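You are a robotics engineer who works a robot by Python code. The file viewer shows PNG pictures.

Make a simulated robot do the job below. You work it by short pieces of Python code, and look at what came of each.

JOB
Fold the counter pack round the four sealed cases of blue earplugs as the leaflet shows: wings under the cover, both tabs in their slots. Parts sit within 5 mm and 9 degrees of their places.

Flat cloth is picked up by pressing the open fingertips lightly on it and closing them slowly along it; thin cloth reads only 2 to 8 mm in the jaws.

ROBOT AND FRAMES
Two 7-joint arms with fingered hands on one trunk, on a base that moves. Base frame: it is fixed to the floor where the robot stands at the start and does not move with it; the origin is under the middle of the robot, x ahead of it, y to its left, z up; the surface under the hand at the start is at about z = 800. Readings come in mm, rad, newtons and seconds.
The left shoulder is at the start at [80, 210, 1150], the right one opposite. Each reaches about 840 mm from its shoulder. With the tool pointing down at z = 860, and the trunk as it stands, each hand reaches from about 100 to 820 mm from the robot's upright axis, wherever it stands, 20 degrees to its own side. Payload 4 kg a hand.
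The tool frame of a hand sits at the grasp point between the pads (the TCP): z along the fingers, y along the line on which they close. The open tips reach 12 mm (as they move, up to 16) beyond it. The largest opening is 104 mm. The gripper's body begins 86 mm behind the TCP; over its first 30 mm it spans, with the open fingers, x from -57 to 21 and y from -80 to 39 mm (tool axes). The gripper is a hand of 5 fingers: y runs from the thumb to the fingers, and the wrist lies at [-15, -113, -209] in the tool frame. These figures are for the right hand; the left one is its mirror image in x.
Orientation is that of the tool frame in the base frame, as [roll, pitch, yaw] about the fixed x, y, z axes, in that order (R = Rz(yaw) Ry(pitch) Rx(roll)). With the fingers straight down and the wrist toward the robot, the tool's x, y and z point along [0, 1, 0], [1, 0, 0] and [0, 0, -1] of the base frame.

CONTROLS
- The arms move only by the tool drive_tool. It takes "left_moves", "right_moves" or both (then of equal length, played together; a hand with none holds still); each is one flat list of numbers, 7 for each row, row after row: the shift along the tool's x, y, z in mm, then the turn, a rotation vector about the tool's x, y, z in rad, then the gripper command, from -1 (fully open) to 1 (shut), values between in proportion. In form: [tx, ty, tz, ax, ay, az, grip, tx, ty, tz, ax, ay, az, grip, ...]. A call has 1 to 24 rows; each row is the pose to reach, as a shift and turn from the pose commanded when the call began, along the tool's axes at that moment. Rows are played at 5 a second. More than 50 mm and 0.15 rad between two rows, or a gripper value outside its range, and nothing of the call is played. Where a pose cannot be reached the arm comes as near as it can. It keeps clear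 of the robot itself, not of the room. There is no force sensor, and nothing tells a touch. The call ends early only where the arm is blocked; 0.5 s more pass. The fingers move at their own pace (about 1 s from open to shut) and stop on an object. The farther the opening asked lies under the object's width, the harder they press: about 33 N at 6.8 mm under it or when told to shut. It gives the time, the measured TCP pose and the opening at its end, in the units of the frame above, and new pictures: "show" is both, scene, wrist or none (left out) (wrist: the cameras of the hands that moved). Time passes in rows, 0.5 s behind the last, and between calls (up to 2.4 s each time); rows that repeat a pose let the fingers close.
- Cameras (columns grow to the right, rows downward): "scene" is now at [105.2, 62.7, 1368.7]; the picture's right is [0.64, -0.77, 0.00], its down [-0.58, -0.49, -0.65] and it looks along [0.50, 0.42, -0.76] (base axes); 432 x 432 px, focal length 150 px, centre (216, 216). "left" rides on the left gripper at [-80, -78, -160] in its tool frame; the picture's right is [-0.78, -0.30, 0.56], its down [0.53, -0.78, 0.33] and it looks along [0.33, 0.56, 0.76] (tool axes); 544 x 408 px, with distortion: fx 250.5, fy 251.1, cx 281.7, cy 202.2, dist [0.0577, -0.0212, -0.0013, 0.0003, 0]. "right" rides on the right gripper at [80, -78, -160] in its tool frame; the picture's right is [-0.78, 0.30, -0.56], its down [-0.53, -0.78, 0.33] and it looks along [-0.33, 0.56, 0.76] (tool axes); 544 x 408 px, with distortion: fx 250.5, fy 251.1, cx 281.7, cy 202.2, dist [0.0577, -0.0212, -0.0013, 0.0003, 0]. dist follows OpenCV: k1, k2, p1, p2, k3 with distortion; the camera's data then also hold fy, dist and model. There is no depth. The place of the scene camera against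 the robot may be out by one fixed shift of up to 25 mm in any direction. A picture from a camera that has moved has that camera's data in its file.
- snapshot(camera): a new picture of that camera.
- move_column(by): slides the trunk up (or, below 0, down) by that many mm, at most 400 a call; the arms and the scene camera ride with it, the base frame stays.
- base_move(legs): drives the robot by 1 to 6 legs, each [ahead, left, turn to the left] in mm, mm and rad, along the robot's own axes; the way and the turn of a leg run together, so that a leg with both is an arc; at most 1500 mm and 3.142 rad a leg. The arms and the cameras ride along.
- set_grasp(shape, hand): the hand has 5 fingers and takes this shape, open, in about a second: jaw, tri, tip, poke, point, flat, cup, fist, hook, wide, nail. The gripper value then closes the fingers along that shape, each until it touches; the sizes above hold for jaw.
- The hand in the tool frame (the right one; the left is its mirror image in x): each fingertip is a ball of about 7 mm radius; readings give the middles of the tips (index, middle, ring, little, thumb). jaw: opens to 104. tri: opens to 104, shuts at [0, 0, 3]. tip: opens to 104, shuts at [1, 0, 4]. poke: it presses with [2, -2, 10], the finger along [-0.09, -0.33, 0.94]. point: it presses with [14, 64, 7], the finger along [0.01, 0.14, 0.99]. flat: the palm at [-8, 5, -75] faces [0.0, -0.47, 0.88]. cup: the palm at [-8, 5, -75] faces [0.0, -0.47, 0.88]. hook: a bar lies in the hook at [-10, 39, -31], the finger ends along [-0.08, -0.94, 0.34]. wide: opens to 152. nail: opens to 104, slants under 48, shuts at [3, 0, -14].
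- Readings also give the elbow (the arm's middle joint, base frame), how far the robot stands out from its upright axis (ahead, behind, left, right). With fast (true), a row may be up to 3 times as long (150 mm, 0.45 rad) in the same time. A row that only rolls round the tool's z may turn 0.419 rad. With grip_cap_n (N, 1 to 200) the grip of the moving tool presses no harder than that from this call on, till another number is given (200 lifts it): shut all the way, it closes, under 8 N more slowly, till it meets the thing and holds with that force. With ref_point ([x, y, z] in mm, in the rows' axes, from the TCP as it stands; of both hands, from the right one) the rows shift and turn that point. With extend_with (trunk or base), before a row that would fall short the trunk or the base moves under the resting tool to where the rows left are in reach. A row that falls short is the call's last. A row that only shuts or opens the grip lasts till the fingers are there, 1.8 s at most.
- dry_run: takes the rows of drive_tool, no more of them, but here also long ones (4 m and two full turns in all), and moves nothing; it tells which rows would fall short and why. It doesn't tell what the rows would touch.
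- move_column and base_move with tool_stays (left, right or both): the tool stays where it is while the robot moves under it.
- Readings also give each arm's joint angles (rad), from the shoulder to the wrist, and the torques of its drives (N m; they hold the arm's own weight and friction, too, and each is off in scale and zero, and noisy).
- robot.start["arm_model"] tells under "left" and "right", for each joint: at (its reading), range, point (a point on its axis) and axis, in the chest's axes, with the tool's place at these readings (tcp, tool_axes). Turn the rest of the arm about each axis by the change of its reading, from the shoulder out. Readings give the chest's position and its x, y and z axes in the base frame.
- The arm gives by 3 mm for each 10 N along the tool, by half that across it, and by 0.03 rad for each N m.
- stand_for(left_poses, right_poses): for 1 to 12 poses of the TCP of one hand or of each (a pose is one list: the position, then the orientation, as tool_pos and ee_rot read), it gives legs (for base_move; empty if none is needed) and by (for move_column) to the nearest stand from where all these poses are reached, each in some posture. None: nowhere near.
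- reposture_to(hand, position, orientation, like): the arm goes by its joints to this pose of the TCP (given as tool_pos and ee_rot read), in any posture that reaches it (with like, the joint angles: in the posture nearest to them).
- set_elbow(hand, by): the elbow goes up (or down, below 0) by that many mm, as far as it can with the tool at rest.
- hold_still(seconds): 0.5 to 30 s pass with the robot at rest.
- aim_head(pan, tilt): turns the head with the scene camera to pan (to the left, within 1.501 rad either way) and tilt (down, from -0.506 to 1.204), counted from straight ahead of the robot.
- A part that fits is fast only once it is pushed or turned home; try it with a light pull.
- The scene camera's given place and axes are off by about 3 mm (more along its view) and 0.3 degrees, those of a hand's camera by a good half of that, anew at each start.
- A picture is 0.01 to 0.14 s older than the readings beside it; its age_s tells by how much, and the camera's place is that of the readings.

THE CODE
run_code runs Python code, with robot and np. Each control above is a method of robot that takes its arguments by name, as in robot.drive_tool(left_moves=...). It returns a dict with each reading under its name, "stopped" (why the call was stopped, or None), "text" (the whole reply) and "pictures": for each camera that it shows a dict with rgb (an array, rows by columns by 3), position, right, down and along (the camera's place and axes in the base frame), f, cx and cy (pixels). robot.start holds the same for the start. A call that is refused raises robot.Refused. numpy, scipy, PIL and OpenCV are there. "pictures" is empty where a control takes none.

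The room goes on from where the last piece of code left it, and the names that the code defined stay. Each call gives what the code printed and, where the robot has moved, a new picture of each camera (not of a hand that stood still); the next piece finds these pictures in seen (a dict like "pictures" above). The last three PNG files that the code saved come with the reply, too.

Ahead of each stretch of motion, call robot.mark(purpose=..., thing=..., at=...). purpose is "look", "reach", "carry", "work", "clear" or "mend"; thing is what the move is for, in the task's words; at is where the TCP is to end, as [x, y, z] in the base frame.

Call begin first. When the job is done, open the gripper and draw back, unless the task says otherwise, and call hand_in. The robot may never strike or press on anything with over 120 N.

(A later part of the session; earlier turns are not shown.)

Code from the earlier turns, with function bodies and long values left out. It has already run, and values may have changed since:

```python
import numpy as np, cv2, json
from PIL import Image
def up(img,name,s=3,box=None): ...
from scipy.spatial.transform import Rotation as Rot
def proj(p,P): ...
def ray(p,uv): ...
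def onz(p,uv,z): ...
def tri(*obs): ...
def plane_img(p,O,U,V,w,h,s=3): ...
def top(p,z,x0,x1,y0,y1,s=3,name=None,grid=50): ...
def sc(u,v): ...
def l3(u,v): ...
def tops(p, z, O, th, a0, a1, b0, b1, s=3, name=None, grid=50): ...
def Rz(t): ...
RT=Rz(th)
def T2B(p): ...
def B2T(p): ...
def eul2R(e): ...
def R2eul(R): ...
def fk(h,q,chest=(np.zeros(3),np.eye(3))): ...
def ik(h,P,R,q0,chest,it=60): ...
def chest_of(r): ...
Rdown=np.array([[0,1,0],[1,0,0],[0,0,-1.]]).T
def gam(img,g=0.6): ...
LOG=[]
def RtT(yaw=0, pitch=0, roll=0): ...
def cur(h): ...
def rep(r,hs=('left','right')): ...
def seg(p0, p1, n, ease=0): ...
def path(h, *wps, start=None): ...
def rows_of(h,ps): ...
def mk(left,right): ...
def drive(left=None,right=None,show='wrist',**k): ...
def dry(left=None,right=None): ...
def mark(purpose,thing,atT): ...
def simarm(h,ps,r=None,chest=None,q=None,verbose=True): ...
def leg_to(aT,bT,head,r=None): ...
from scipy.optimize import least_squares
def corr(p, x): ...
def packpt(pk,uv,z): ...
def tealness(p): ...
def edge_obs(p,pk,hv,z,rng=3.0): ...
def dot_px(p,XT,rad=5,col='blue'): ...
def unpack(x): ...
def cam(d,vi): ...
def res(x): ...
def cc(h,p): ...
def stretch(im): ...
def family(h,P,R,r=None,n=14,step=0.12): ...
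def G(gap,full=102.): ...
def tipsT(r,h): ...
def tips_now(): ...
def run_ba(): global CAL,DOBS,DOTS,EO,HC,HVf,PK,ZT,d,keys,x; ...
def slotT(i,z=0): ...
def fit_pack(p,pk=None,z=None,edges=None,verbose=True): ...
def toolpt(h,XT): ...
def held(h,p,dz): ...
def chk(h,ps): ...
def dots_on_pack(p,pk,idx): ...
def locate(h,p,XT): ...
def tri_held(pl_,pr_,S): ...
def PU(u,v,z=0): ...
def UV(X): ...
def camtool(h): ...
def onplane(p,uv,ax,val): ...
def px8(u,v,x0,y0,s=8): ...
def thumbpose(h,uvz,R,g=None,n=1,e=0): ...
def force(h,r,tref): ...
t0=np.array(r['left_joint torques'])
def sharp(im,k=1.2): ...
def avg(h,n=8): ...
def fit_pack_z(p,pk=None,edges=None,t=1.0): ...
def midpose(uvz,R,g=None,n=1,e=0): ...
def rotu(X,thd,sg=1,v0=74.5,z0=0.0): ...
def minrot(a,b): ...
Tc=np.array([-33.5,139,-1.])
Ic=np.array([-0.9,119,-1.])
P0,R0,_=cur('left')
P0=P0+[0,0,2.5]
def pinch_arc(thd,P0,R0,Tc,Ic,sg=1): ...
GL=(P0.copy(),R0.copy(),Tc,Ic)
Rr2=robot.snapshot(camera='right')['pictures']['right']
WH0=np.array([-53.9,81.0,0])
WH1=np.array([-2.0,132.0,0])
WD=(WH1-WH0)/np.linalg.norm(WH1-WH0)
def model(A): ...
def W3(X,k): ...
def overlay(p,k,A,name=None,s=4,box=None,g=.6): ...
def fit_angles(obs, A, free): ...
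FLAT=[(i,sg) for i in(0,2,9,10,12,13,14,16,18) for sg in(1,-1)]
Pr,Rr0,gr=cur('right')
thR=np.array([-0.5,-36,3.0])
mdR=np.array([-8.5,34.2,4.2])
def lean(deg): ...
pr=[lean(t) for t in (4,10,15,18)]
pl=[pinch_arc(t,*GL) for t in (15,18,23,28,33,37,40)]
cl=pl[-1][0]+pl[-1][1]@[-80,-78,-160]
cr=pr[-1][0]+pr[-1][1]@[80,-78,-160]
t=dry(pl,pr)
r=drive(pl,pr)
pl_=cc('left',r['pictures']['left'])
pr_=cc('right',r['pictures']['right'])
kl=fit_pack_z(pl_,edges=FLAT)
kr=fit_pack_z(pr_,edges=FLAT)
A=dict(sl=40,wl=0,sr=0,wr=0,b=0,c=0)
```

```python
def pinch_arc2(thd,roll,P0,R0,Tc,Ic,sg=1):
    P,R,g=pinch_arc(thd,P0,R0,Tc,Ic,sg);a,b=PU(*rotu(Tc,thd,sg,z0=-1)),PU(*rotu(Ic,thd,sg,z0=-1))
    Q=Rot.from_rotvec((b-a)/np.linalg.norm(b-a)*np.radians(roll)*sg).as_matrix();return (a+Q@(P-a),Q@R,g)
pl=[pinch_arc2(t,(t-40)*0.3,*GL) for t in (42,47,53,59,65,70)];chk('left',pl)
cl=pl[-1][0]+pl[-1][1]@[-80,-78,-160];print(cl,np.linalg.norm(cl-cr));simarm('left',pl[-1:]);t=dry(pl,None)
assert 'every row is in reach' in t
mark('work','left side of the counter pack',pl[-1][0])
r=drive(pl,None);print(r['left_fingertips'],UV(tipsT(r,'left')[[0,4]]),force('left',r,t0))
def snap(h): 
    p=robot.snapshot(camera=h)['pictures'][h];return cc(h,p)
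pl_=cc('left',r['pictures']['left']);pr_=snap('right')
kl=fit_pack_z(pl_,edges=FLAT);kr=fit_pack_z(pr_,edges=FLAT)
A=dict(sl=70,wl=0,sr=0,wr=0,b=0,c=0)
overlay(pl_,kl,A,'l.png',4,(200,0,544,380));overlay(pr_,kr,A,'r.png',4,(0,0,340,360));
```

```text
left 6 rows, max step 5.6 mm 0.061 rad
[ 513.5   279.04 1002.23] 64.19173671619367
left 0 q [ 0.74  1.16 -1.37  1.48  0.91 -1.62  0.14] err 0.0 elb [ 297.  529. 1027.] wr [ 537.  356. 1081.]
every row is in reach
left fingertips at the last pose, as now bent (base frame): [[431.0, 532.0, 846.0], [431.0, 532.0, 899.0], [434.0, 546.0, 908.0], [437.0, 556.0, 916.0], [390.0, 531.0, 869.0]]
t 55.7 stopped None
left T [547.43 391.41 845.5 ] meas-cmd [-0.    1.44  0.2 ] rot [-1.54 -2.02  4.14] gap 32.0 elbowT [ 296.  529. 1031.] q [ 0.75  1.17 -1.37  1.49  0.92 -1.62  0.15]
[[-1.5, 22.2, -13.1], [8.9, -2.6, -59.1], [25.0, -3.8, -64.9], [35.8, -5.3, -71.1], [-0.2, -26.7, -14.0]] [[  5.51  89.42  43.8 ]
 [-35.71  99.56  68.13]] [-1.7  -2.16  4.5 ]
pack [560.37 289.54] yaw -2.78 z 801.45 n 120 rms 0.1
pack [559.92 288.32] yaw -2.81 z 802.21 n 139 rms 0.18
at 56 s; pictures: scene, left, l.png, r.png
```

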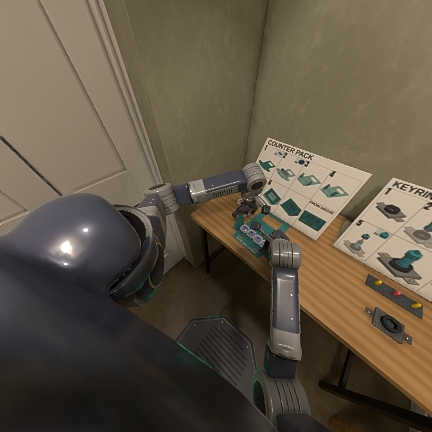

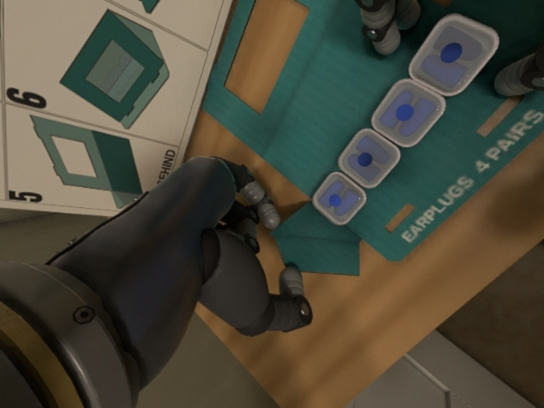

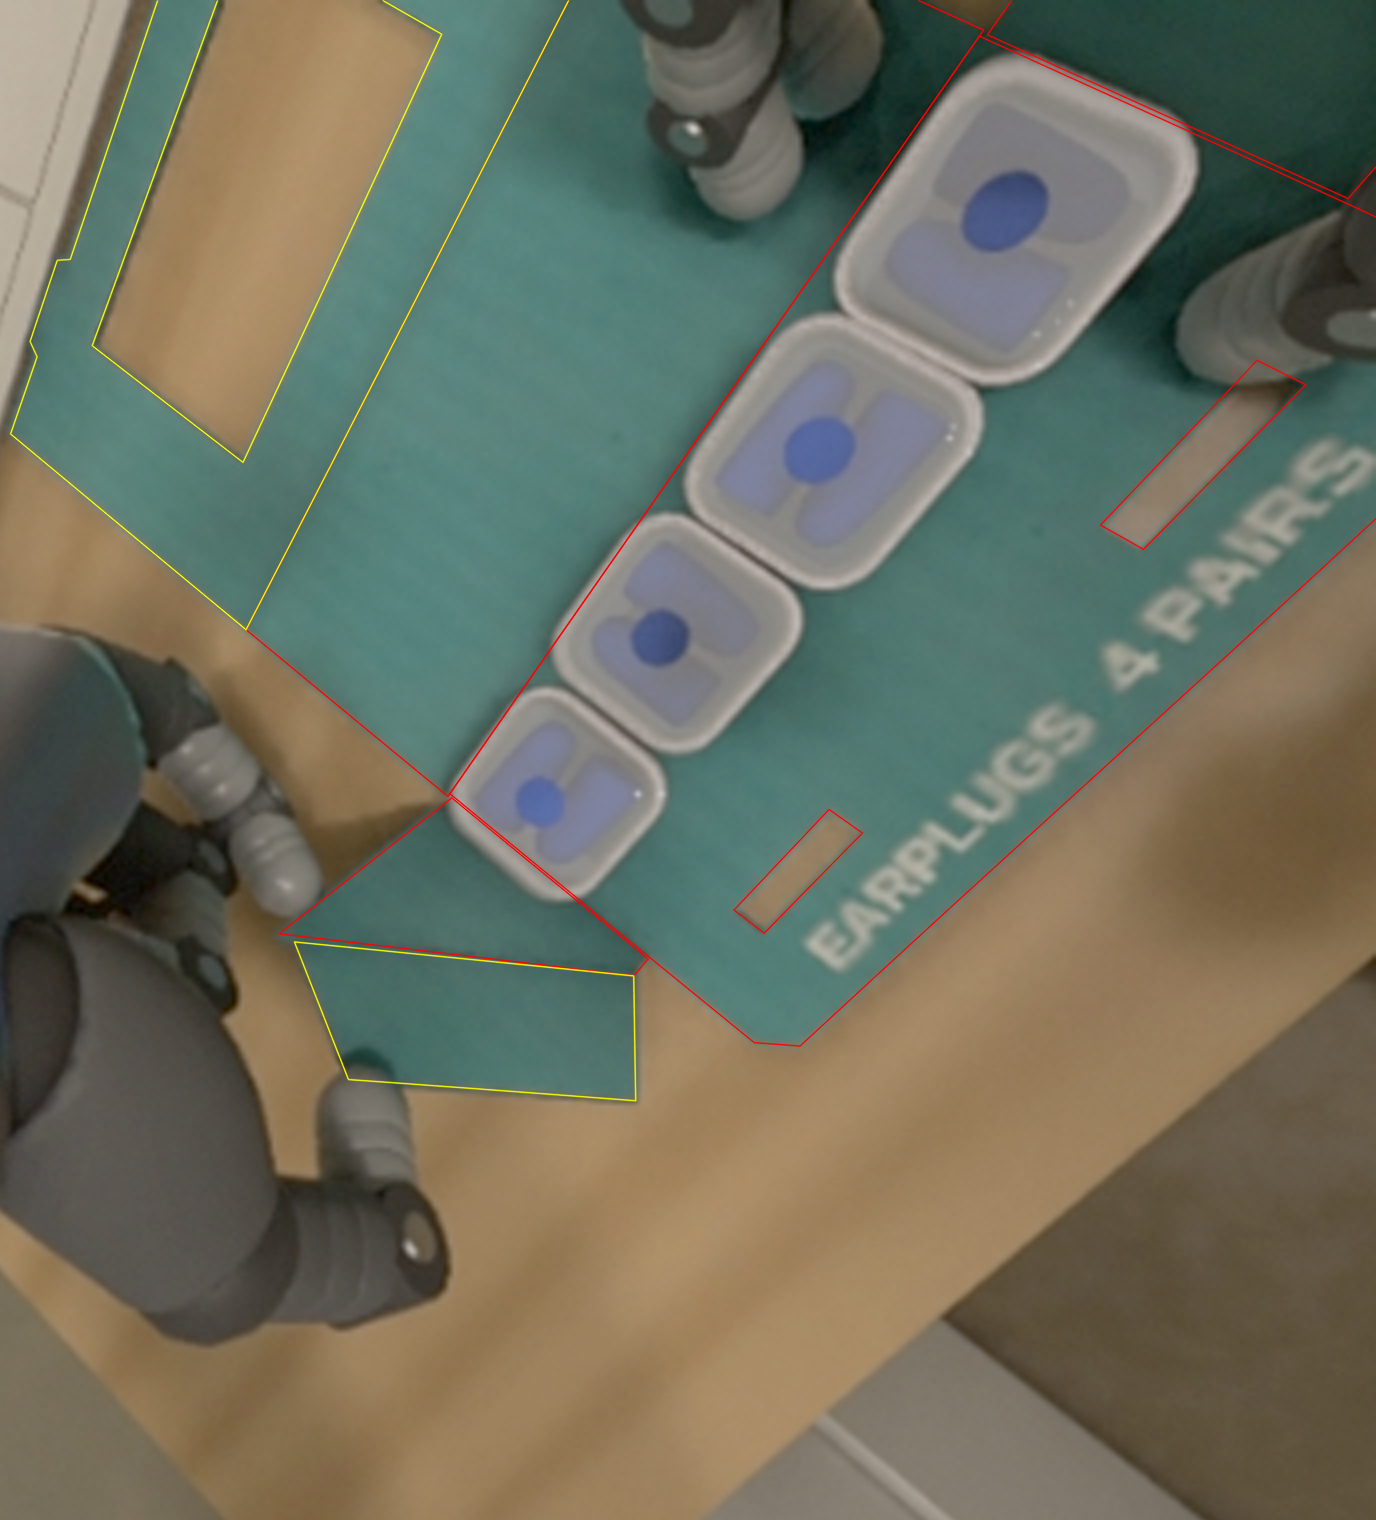

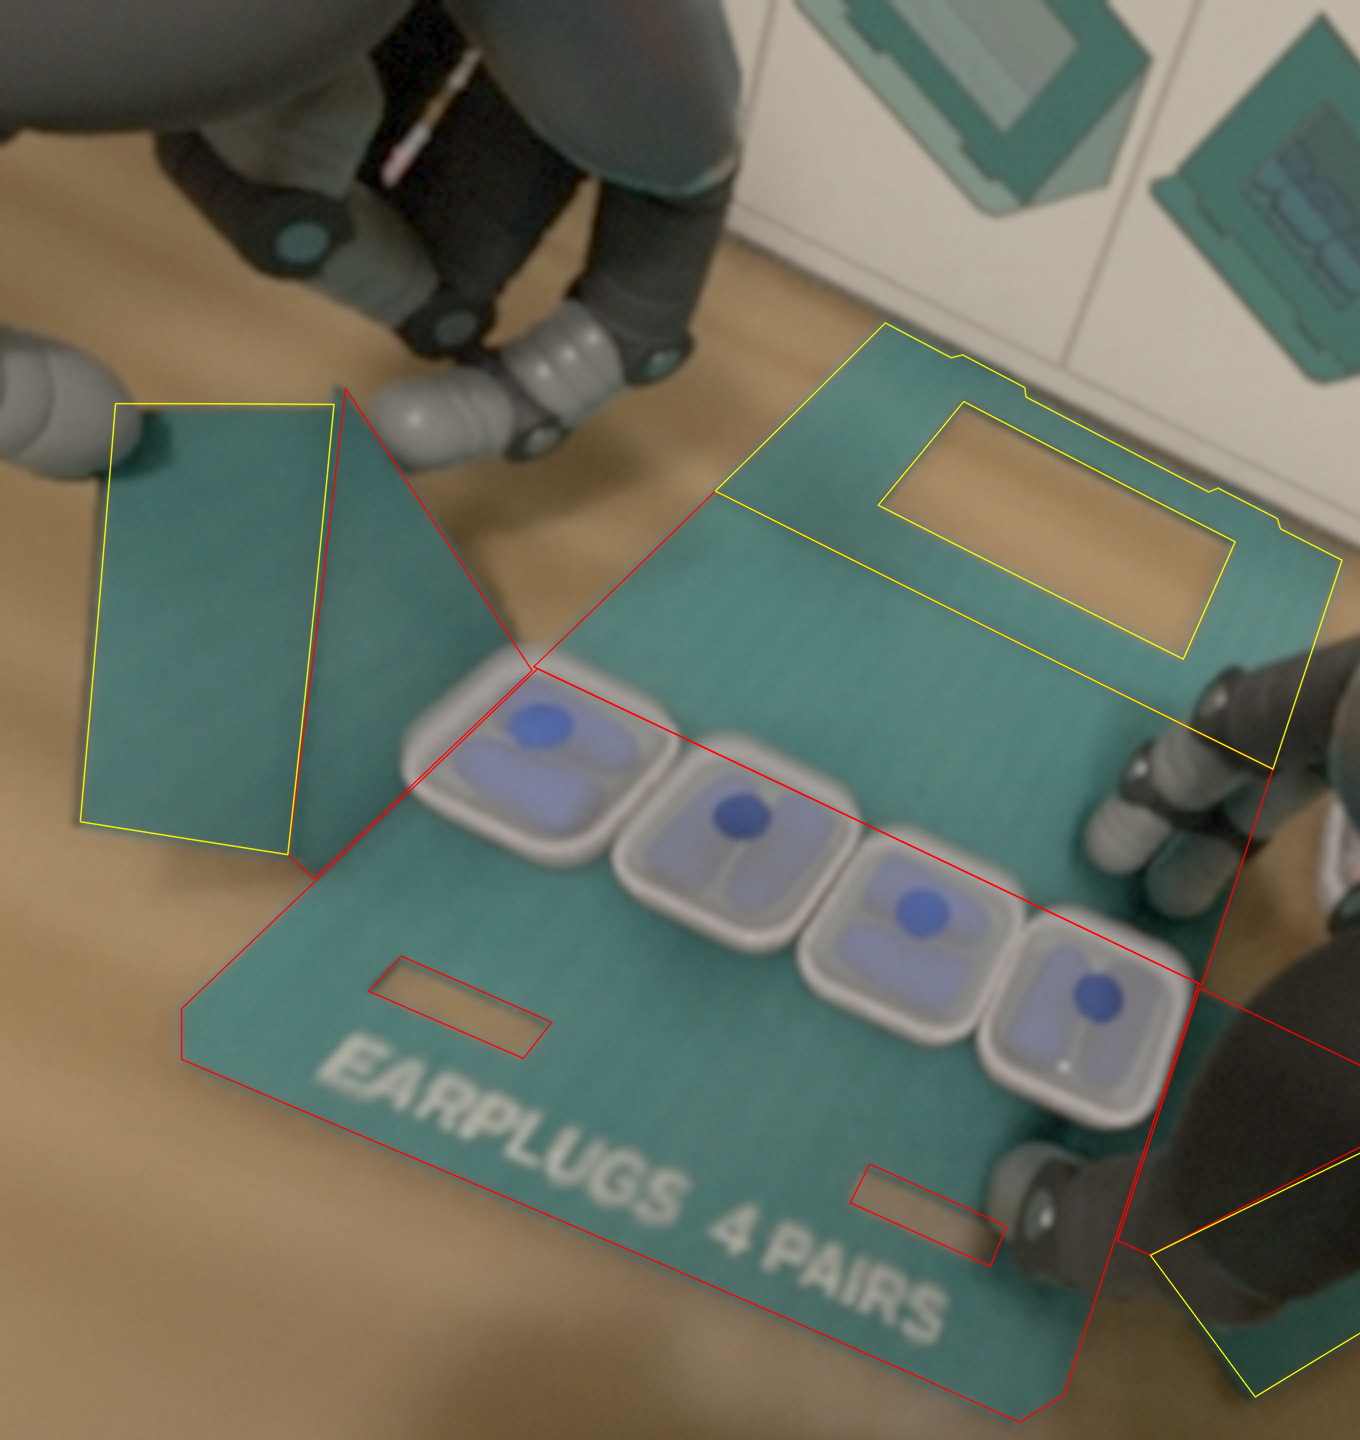

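```python
up(gam(seen['scene']['rgb'],.7),'s.png',12,(215,160,315,280))
for t,ro in ((70,9),(76,8),(82,7),(88,6),(94,5)):
    P_,R_,_=pinch_arc2(t,ro,*GL);cl=P_+R_@[-80,-78,-160];print(t,cl,np.linalg.norm(cl-cr),'wrist',P_+R_@[15,-113,-209])
print(LOG[-2]['right_joint torques'],r['right_joint torques'],B2T(r['right_tool_pos']))
```

```text
70 [ 513.5   279.04 1002.23] 64.19173671619367 wrist [ 537.59  355.92 1080.72]
76 [ 522.11  270.86 1003.74] 71.33736400718706 wrist [ 543.08  348.56 1082.33]
82 [ 530.22  263.24 1004.55] 78.9824995478551 wrist [ 547.37  341.7  1083.29]
88 [ 537.68  256.24 1004.77] 86.57474002059439 wrist [ 550.35  335.39 1083.68]
94 [ 544.35  249.94 1004.51] 93.70679749235664 wrist [ 551.9   329.62 1083.54]
[-0.3, 5.91, -0.51, 1.48, -0.24, 0.01, -0.06] [-0.88, 5.81, -0.94, 1.27, 0.16, -0.22, -0.01] [537.63 233.58 817.  ]
at 56 s; pictures: s.png
```

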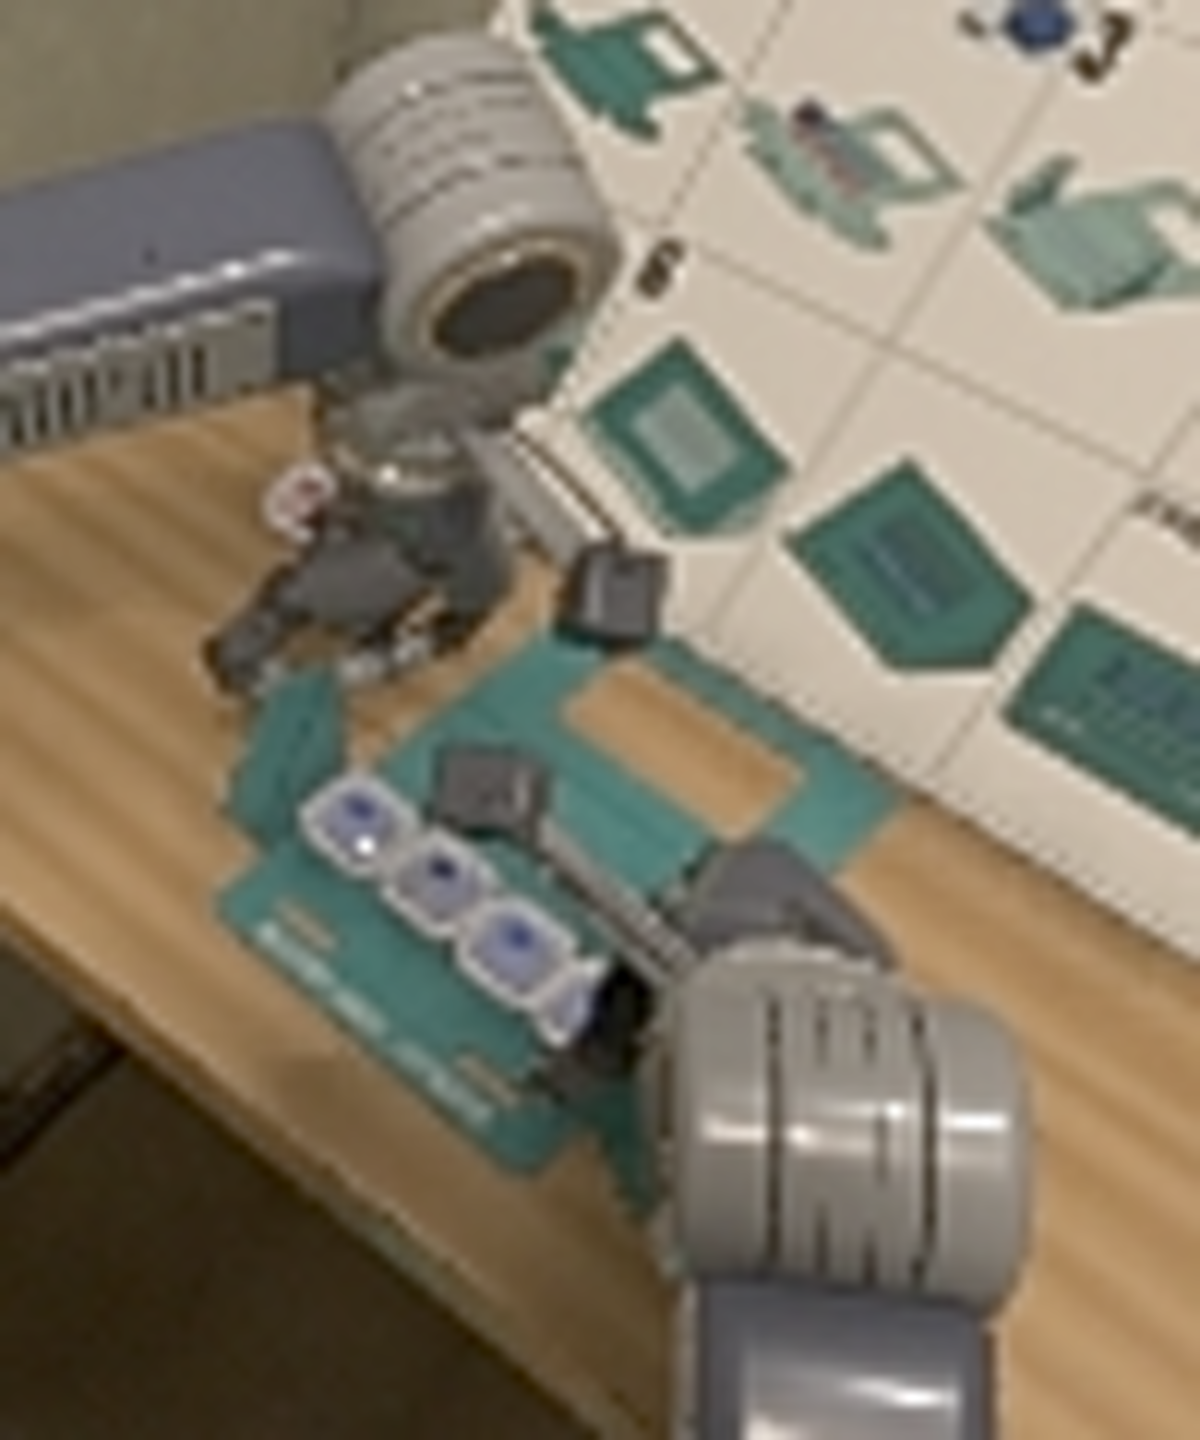

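```python
pl=[pinch_arc2(t,ro,*GL) for t,ro in ((73,9),(79,8),(85,7),(91,6),(95,5),(96,5))];chk('left',pl)
assert 'every row is in reach' in dry(pl,None)
mark('work','left side of the counter pack',pl[-1][0])
r=drive(pl,None);print(r['left_fingertips'],UV(tipsT(r,'left')[[0,4]]))
pl_=cc('left',r['pictures']['left']);pr_=snap('right')
kl=fit_pack_z(pl_,edges=FLAT);kr=fit_pack_z(pr_,edges=FLAT)
A=dict(sl=95,wl=0,sr=0,wr=0,b=0,c=0)
i1=overlay(pr_,kr,A,None,4,(0,50,220,270))
mark('clear','left side of the counter pack',pl[-1][0])
r=drive(path('left',(None,None,G(48,104),1)),None);print(r['left_fingertips'])
pl_=cc('left',r['pictures']['left']);pr_=snap('right')
kl=fit_pack_z(pl_,edges=FLAT);kr=fit_pack_z(pr_,edges=FLAT)
i2=overlay(pr_,kr,A,None,4,(0,50,220,270));Image.fromarray(np.hstack([i1,i2])).save('r.png')
overlay(pl_,kl,A,'l.png',4,(200,0,544,380));
```

```text
left 6 rows, max step 5.8 mm 0.063 rad
every row is in reach
left fingertips at the last pose, as now bent (base frame): [[436.0, 514.0, 848.0], [438.0, 514.0, 901.0], [438.0, 529.0, 910.0], [438.0, 539.0, 918.0], [397.0, 502.0, 873.0]]
t 57.4 stopped None
left T [545.27 364.2  849.6 ] meas-cmd [ 0.45 -1.17  1.17] rot [-2.68 -2.83 -1.83] gap 32.0 elbowT [ 320.  511. 1029.] q [ 0.64  1.16 -1.33  1.44  0.89 -1.75  0.43]
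[[-1.5, 22.2, -13.1], [8.9, -2.6, -59.1], [25.0, -3.8, -64.9], [35.8, -5.3, -71.1], [-0.2, -26.7, -14.0]] [[  6.38  68.51  47.01]
 [-35.23  67.6   72.73]]
pack [561.62 289.86] yaw -2.9 z 801.71 n 127 rms 0.09
pack [559.72 288.34] yaw -3.01 z 802.02 n 140 rms 0.17
t 58.9 stopped None
left T [546.51 365.49 848.5 ] meas-cmd [1.69 0.11 0.07] rot [-4.28  0.32  2.83] gap 48.4 elbowT [ 318.  510. 1027.] q [ 0.64  1.16 -1.33  1.44  0.88 -1.75  0.43]
[[-1.2, 30.9, -13.7], [8.1, -4.0, -48.0], [25.0, -5.4, -56.7], [36.9, -8.7, -62.8], [-1.2, -32.0, -13.7]]
pack [562.04 288.7 ] yaw -2.92 z 800.09 n 127 rms 0.08
pack [560.22 289.08] yaw -2.96 z 803.06 n 141 rms 0.18
at 59 s; pictures: scene, left, r.png, l.png
```

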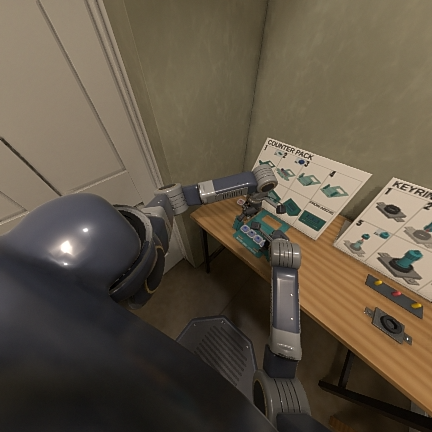

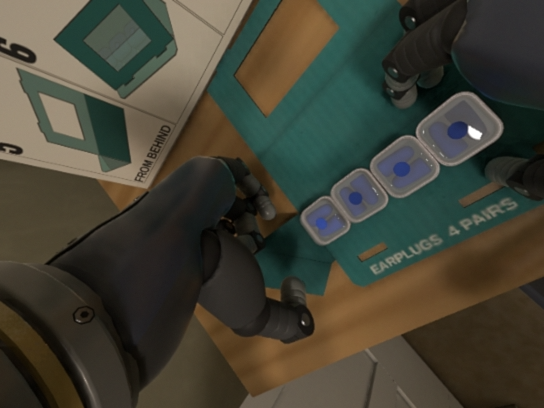

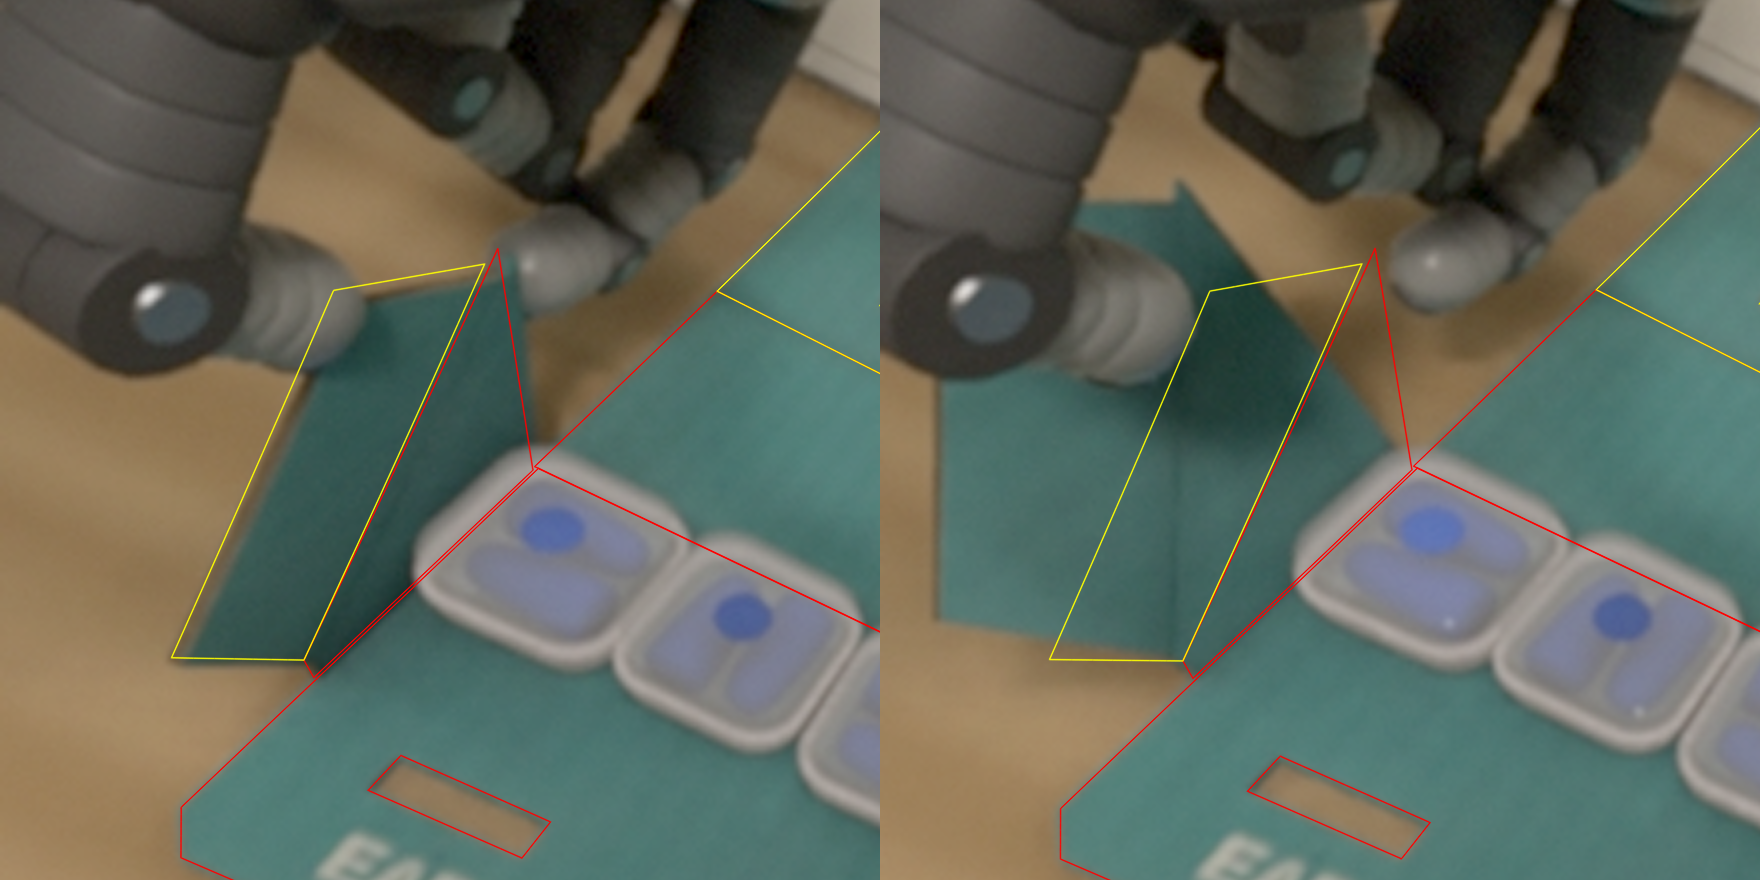

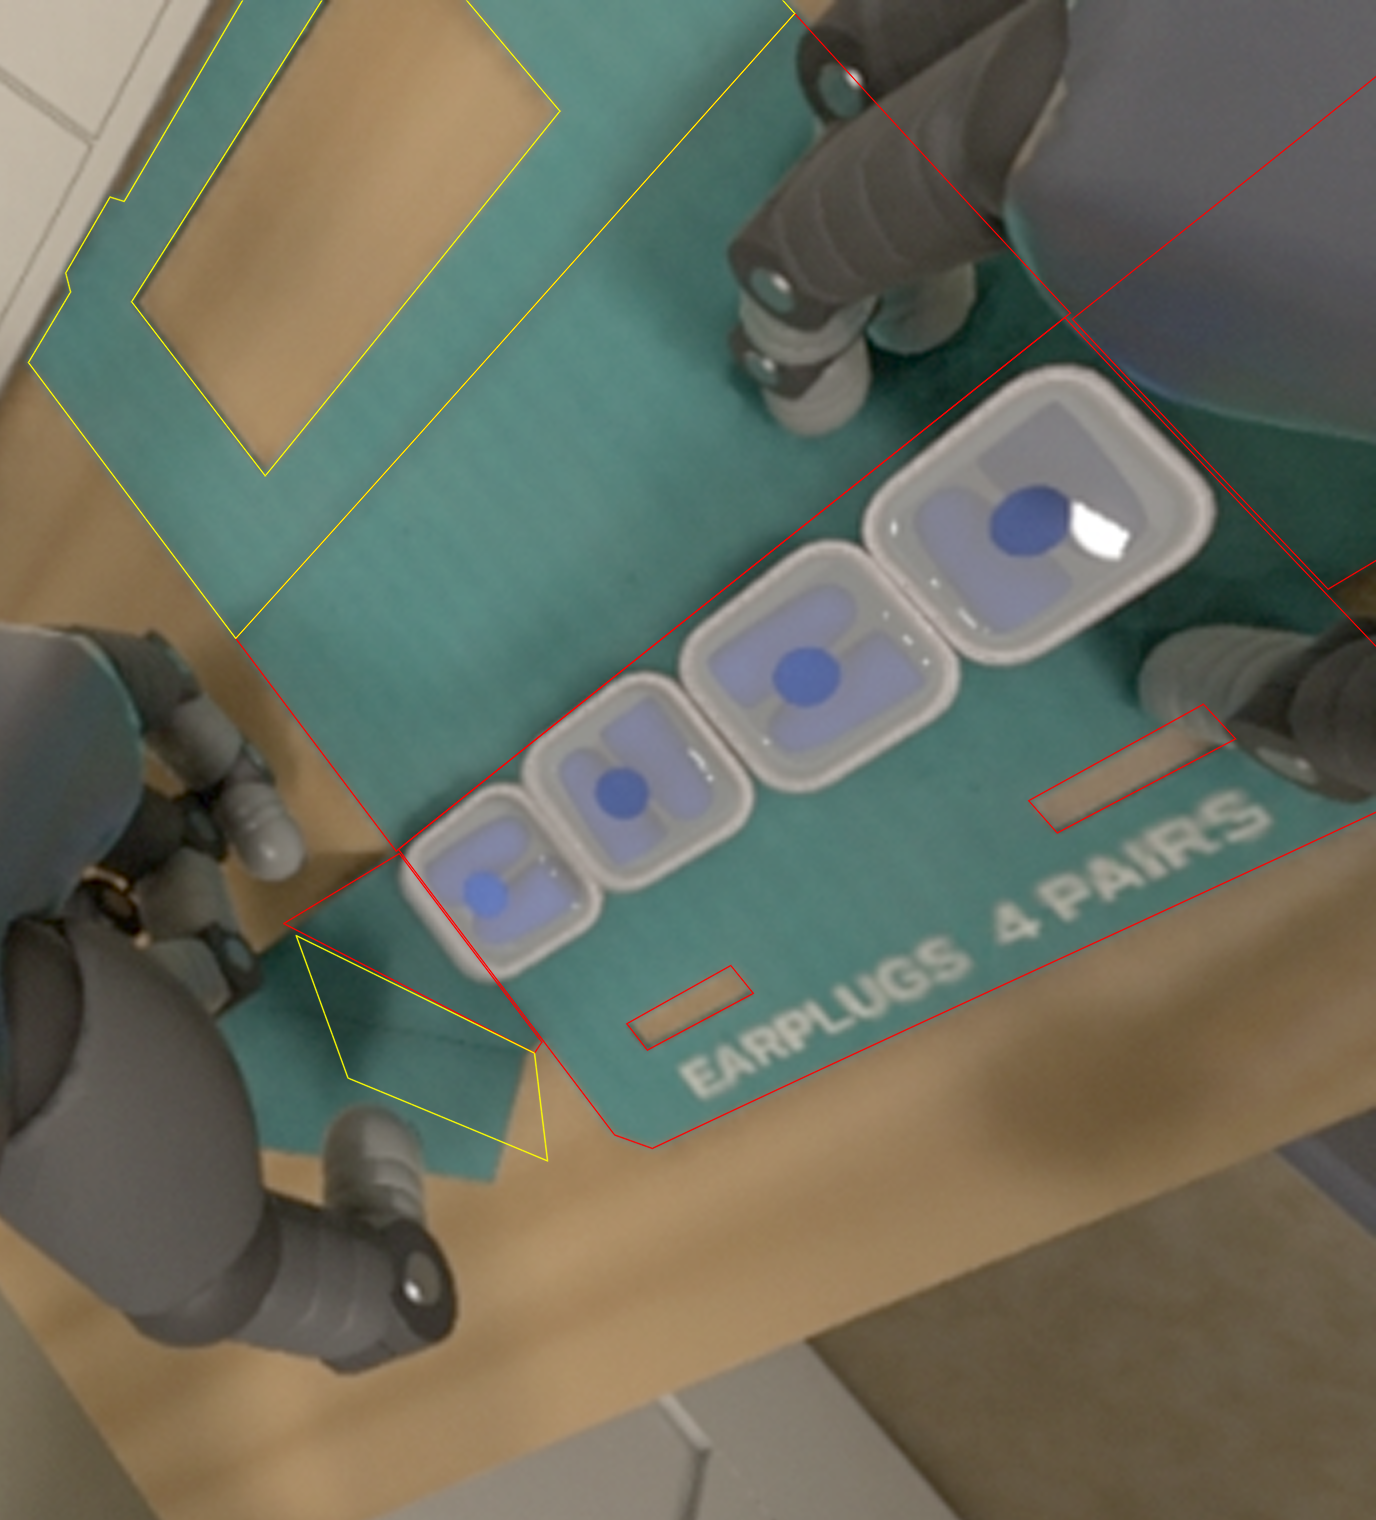

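```python
def p4(u,v,x0=0,y0=50): return px8(u,v,x0,y0,4)
A=fit_angles([(pr_,kr,'sl',2,p4(1178-880,180)),(pr_,kr,'wl',1,p4(938-880,620)),(pl_,kl,'wl',1,p4(494,1183,200,0))],dict(A,sl=60),['sl','wl'])
print(fit_angles([(pr_,kr,'sl',2,p4(508,252)),(pr_,kr,'wl',1,p4(186,668))],dict(A,sl=95),['sl','wl']))
def cases(p,k,idx=(0,1,2,3),guess=None):
    o={}
    for i in idx:
        g=guess[i] if guess is not None else [-20,(1.5-i)*36.5]
        S=W3([g[0],g[1],HC],k)[0];dist=np.linalg.norm(S-p['position']);u=dot_px(p,B2T(S),5*250/dist)
        if u is None: continue
        X=B2T(onz(p,u,S[2]));o[i]=(Rz(-k[2])[:2,:2]@(X[:2]-k[:2])).round(1)
    print('cases',o);return o
cases(pl_,kl);cases(pr_,kr)
R_=cur('left')[1];print(Rot.from_matrix(Rdown.T@R_).as_euler('ZXY',degrees=True))
```

```text
{'sl': np.float64(60.7), 'wl': np.float64(3.2)} res [ 0.1  0.6  0.5 -1.  -0.7 -0.1]
{'sl': np.float64(96.8), 'wl': np.float64(2.6)} res [-0.4  0.7  0.1 -0.2]
{'sl': np.float64(96.8428967459431), 'wl': np.float64(2.6387258756273733), 'sr': 0, 'wr': 0, 'b': 0, 'c': 0}
cases {0: array([-19.5,  54.6]), 1: array([-19.,  19.]), 2: array([-21. , -17.9]), 3: array([-20.6, -53.2])}
cases {0: array([-18.9,  54.8]), 1: array([-18.6,  19.2]), 2: array([-20.5, -17.7]), 3: array([-20.9, -53.5])}
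[-0.14 30.48 14.76]
at 59 s; pictures: none, as the robot has not moved
```

```python
PK=np.array([560.8,289.2,np.radians(-2.92)]);ZT=801.5
def campos(h,ps): return np.array([P+R@[80*(1 if h=='right' else -1),-78,-160] for P,R,g in ps])
def camgap(pl,pr=None):
    pl=pl or [cur('left')];pr=pr or [cur('right')];n=max(len(pl),len(pr));pl=list(pl)+[pl[-1]]*(n-len(pl));pr=list(pr)+[pr[-1]]*(n-len(pr))
    d_=np.linalg.norm(campos('left',pl)-campos('right',pr),axis=1);print('camera gap',d_.round());return d_.min()
def thumb_at(h,uvz,R,gap,full=104):
    off=np.array([-0.9,-(gap/2+7.3),-14.2]);return (PU(*uvz)-R@off,R,G(gap,full))
def outside(u,rad,thd,off=7.5,sg=1):
    # middle of a fingertip that touches the side's outer face
    X=rotu([u,74.5+rad,1.0-1.0-off],thd,z0=1.0);return X*[1,sg,1]
R1_=RtT(-3,27,3)
w1=thumb_at('left',[-37,118,76],RtT(-2,29,8),48);w2=thumb_at('left',outside(-27,56,50),R1_,32)
pl=path('left',(*w1,3,3),(w2[0]+[-1,3,12],R1_,G(32,104),1),(*w2,1))
pl=[(a,b,c if i<3 else G(32,104)) for i,(a,b,c) in enumerate(pl)]
pl+=[thumb_at('left',outside(-27,56,t),R1_,32) for t in (58,68,79,90,100,108,115,120,123)]
chk('left',pl);camgap(pl);simarm('left',pl[-1:]);print(campos('left',pl)[-1])
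print([UV(P+R@[-1.5,23,-14]).round() for P,R,g in pl])
t=dry(pl,None)
```

```text
left 14 rows, max step 22.0 mm 0.088 rad
camera gap [ 96.  99. 112. 115. 113. 110. 107. 104. 101.  99.  98.  97.  96.  96.]
left 0 q [ 0.69  1.07 -1.28  1.45  0.91 -1.63  0.44] err 0.0 elb [ 302.  510. 1002.] wr [ 545.  347. 1069.]
[ 547.37  254.32 1004.97]
[array([ 8., 80., 47.]), array([ 9., 96., 48.]), array([ 10., 118.,  49.]), array([ 13., 119.,  29.]), array([ 14., 116.,  17.]), array([ 14., 111.,  23.]), array([ 14., 103.,  29.]), array([14., 93., 33.]), array([14., 82., 36.]), array([14., 73., 36.]), array([14., 65., 36.]), array([14., 58., 34.]), array([14., 53., 33.]), array([14., 50., 31.])]
every row is in reach
left fingertips at the last pose, as now bent (base frame): [[456.0, 498.0, 829.0], [439.0, 503.0, 876.0], [438.0, 518.0, 885.0], [435.0, 529.0, 893.0], [402.0, 484.0, 858.0]]
at 59 s; pictures: scene
```

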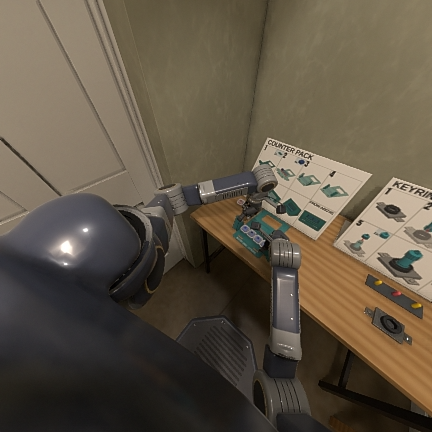

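```python
pl=[(a+([2,0,0] if i<3 else [0,0,1] if i==4 else [0,0,0]),b,c) for i,(a,b,c) in enumerate(pl)]
mark('work','left side of the counter pack',pl[-1][0])
r=drive(pl,None);print(r['left_fingertips'],UV(tipsT(r,'left')[[0,4]]))
pl_=cc('left',r['pictures']['left']);pr_=snap('right')
kl=fit_pack_z(pl_,edges=FLAT);kr=fit_pack_z(pr_,edges=FLAT)
A=dict(sl=120,wl=5,sr=0,wr=0,b=0,c=0)
gs=[[-20,47],[-20,12],[-20,-23],[-20,-58]];cases(pl_,kl,(1,2,3),gs)
overlay(pl_,kl,A,'l.png',4,(200,0,544,380));overlay(pr_,kr,A,'r.png',4,(0,0,340,360));
```

```text
t 62.3 stopped None
left T [549.36 341.22 830.7 ] meas-cmd [-1.49 -1.31 -0.22] rot [-4.72 -0.85  3.62] gap 32.4 elbowT [ 299.  511. 1005.] q [ 0.69  1.07 -1.29  1.46  0.92 -1.62  0.45]
[[-2.2, 24.2, -14.3], [9.0, -4.3, -46.6], [24.6, -7.4, -55.4], [35.7, -8.1, -62.0], [-0.7, -24.2, -14.3]] [[ 13.92  48.49  30.88]
 [-29.19  50.    52.87]]
pack [560.38 289.97] yaw -2.98 z 800.7 n 130 rms 0.11
pack [559.36 288.43] yaw -2.92 z 802.46 n 104 rms 0.13
cases {1: array([-18.8,  10.7]), 2: array([-20.7, -24.8]), 3: array([-20.1, -61. ])}
at 63 s; pictures: scene, left, l.png, r.png
```

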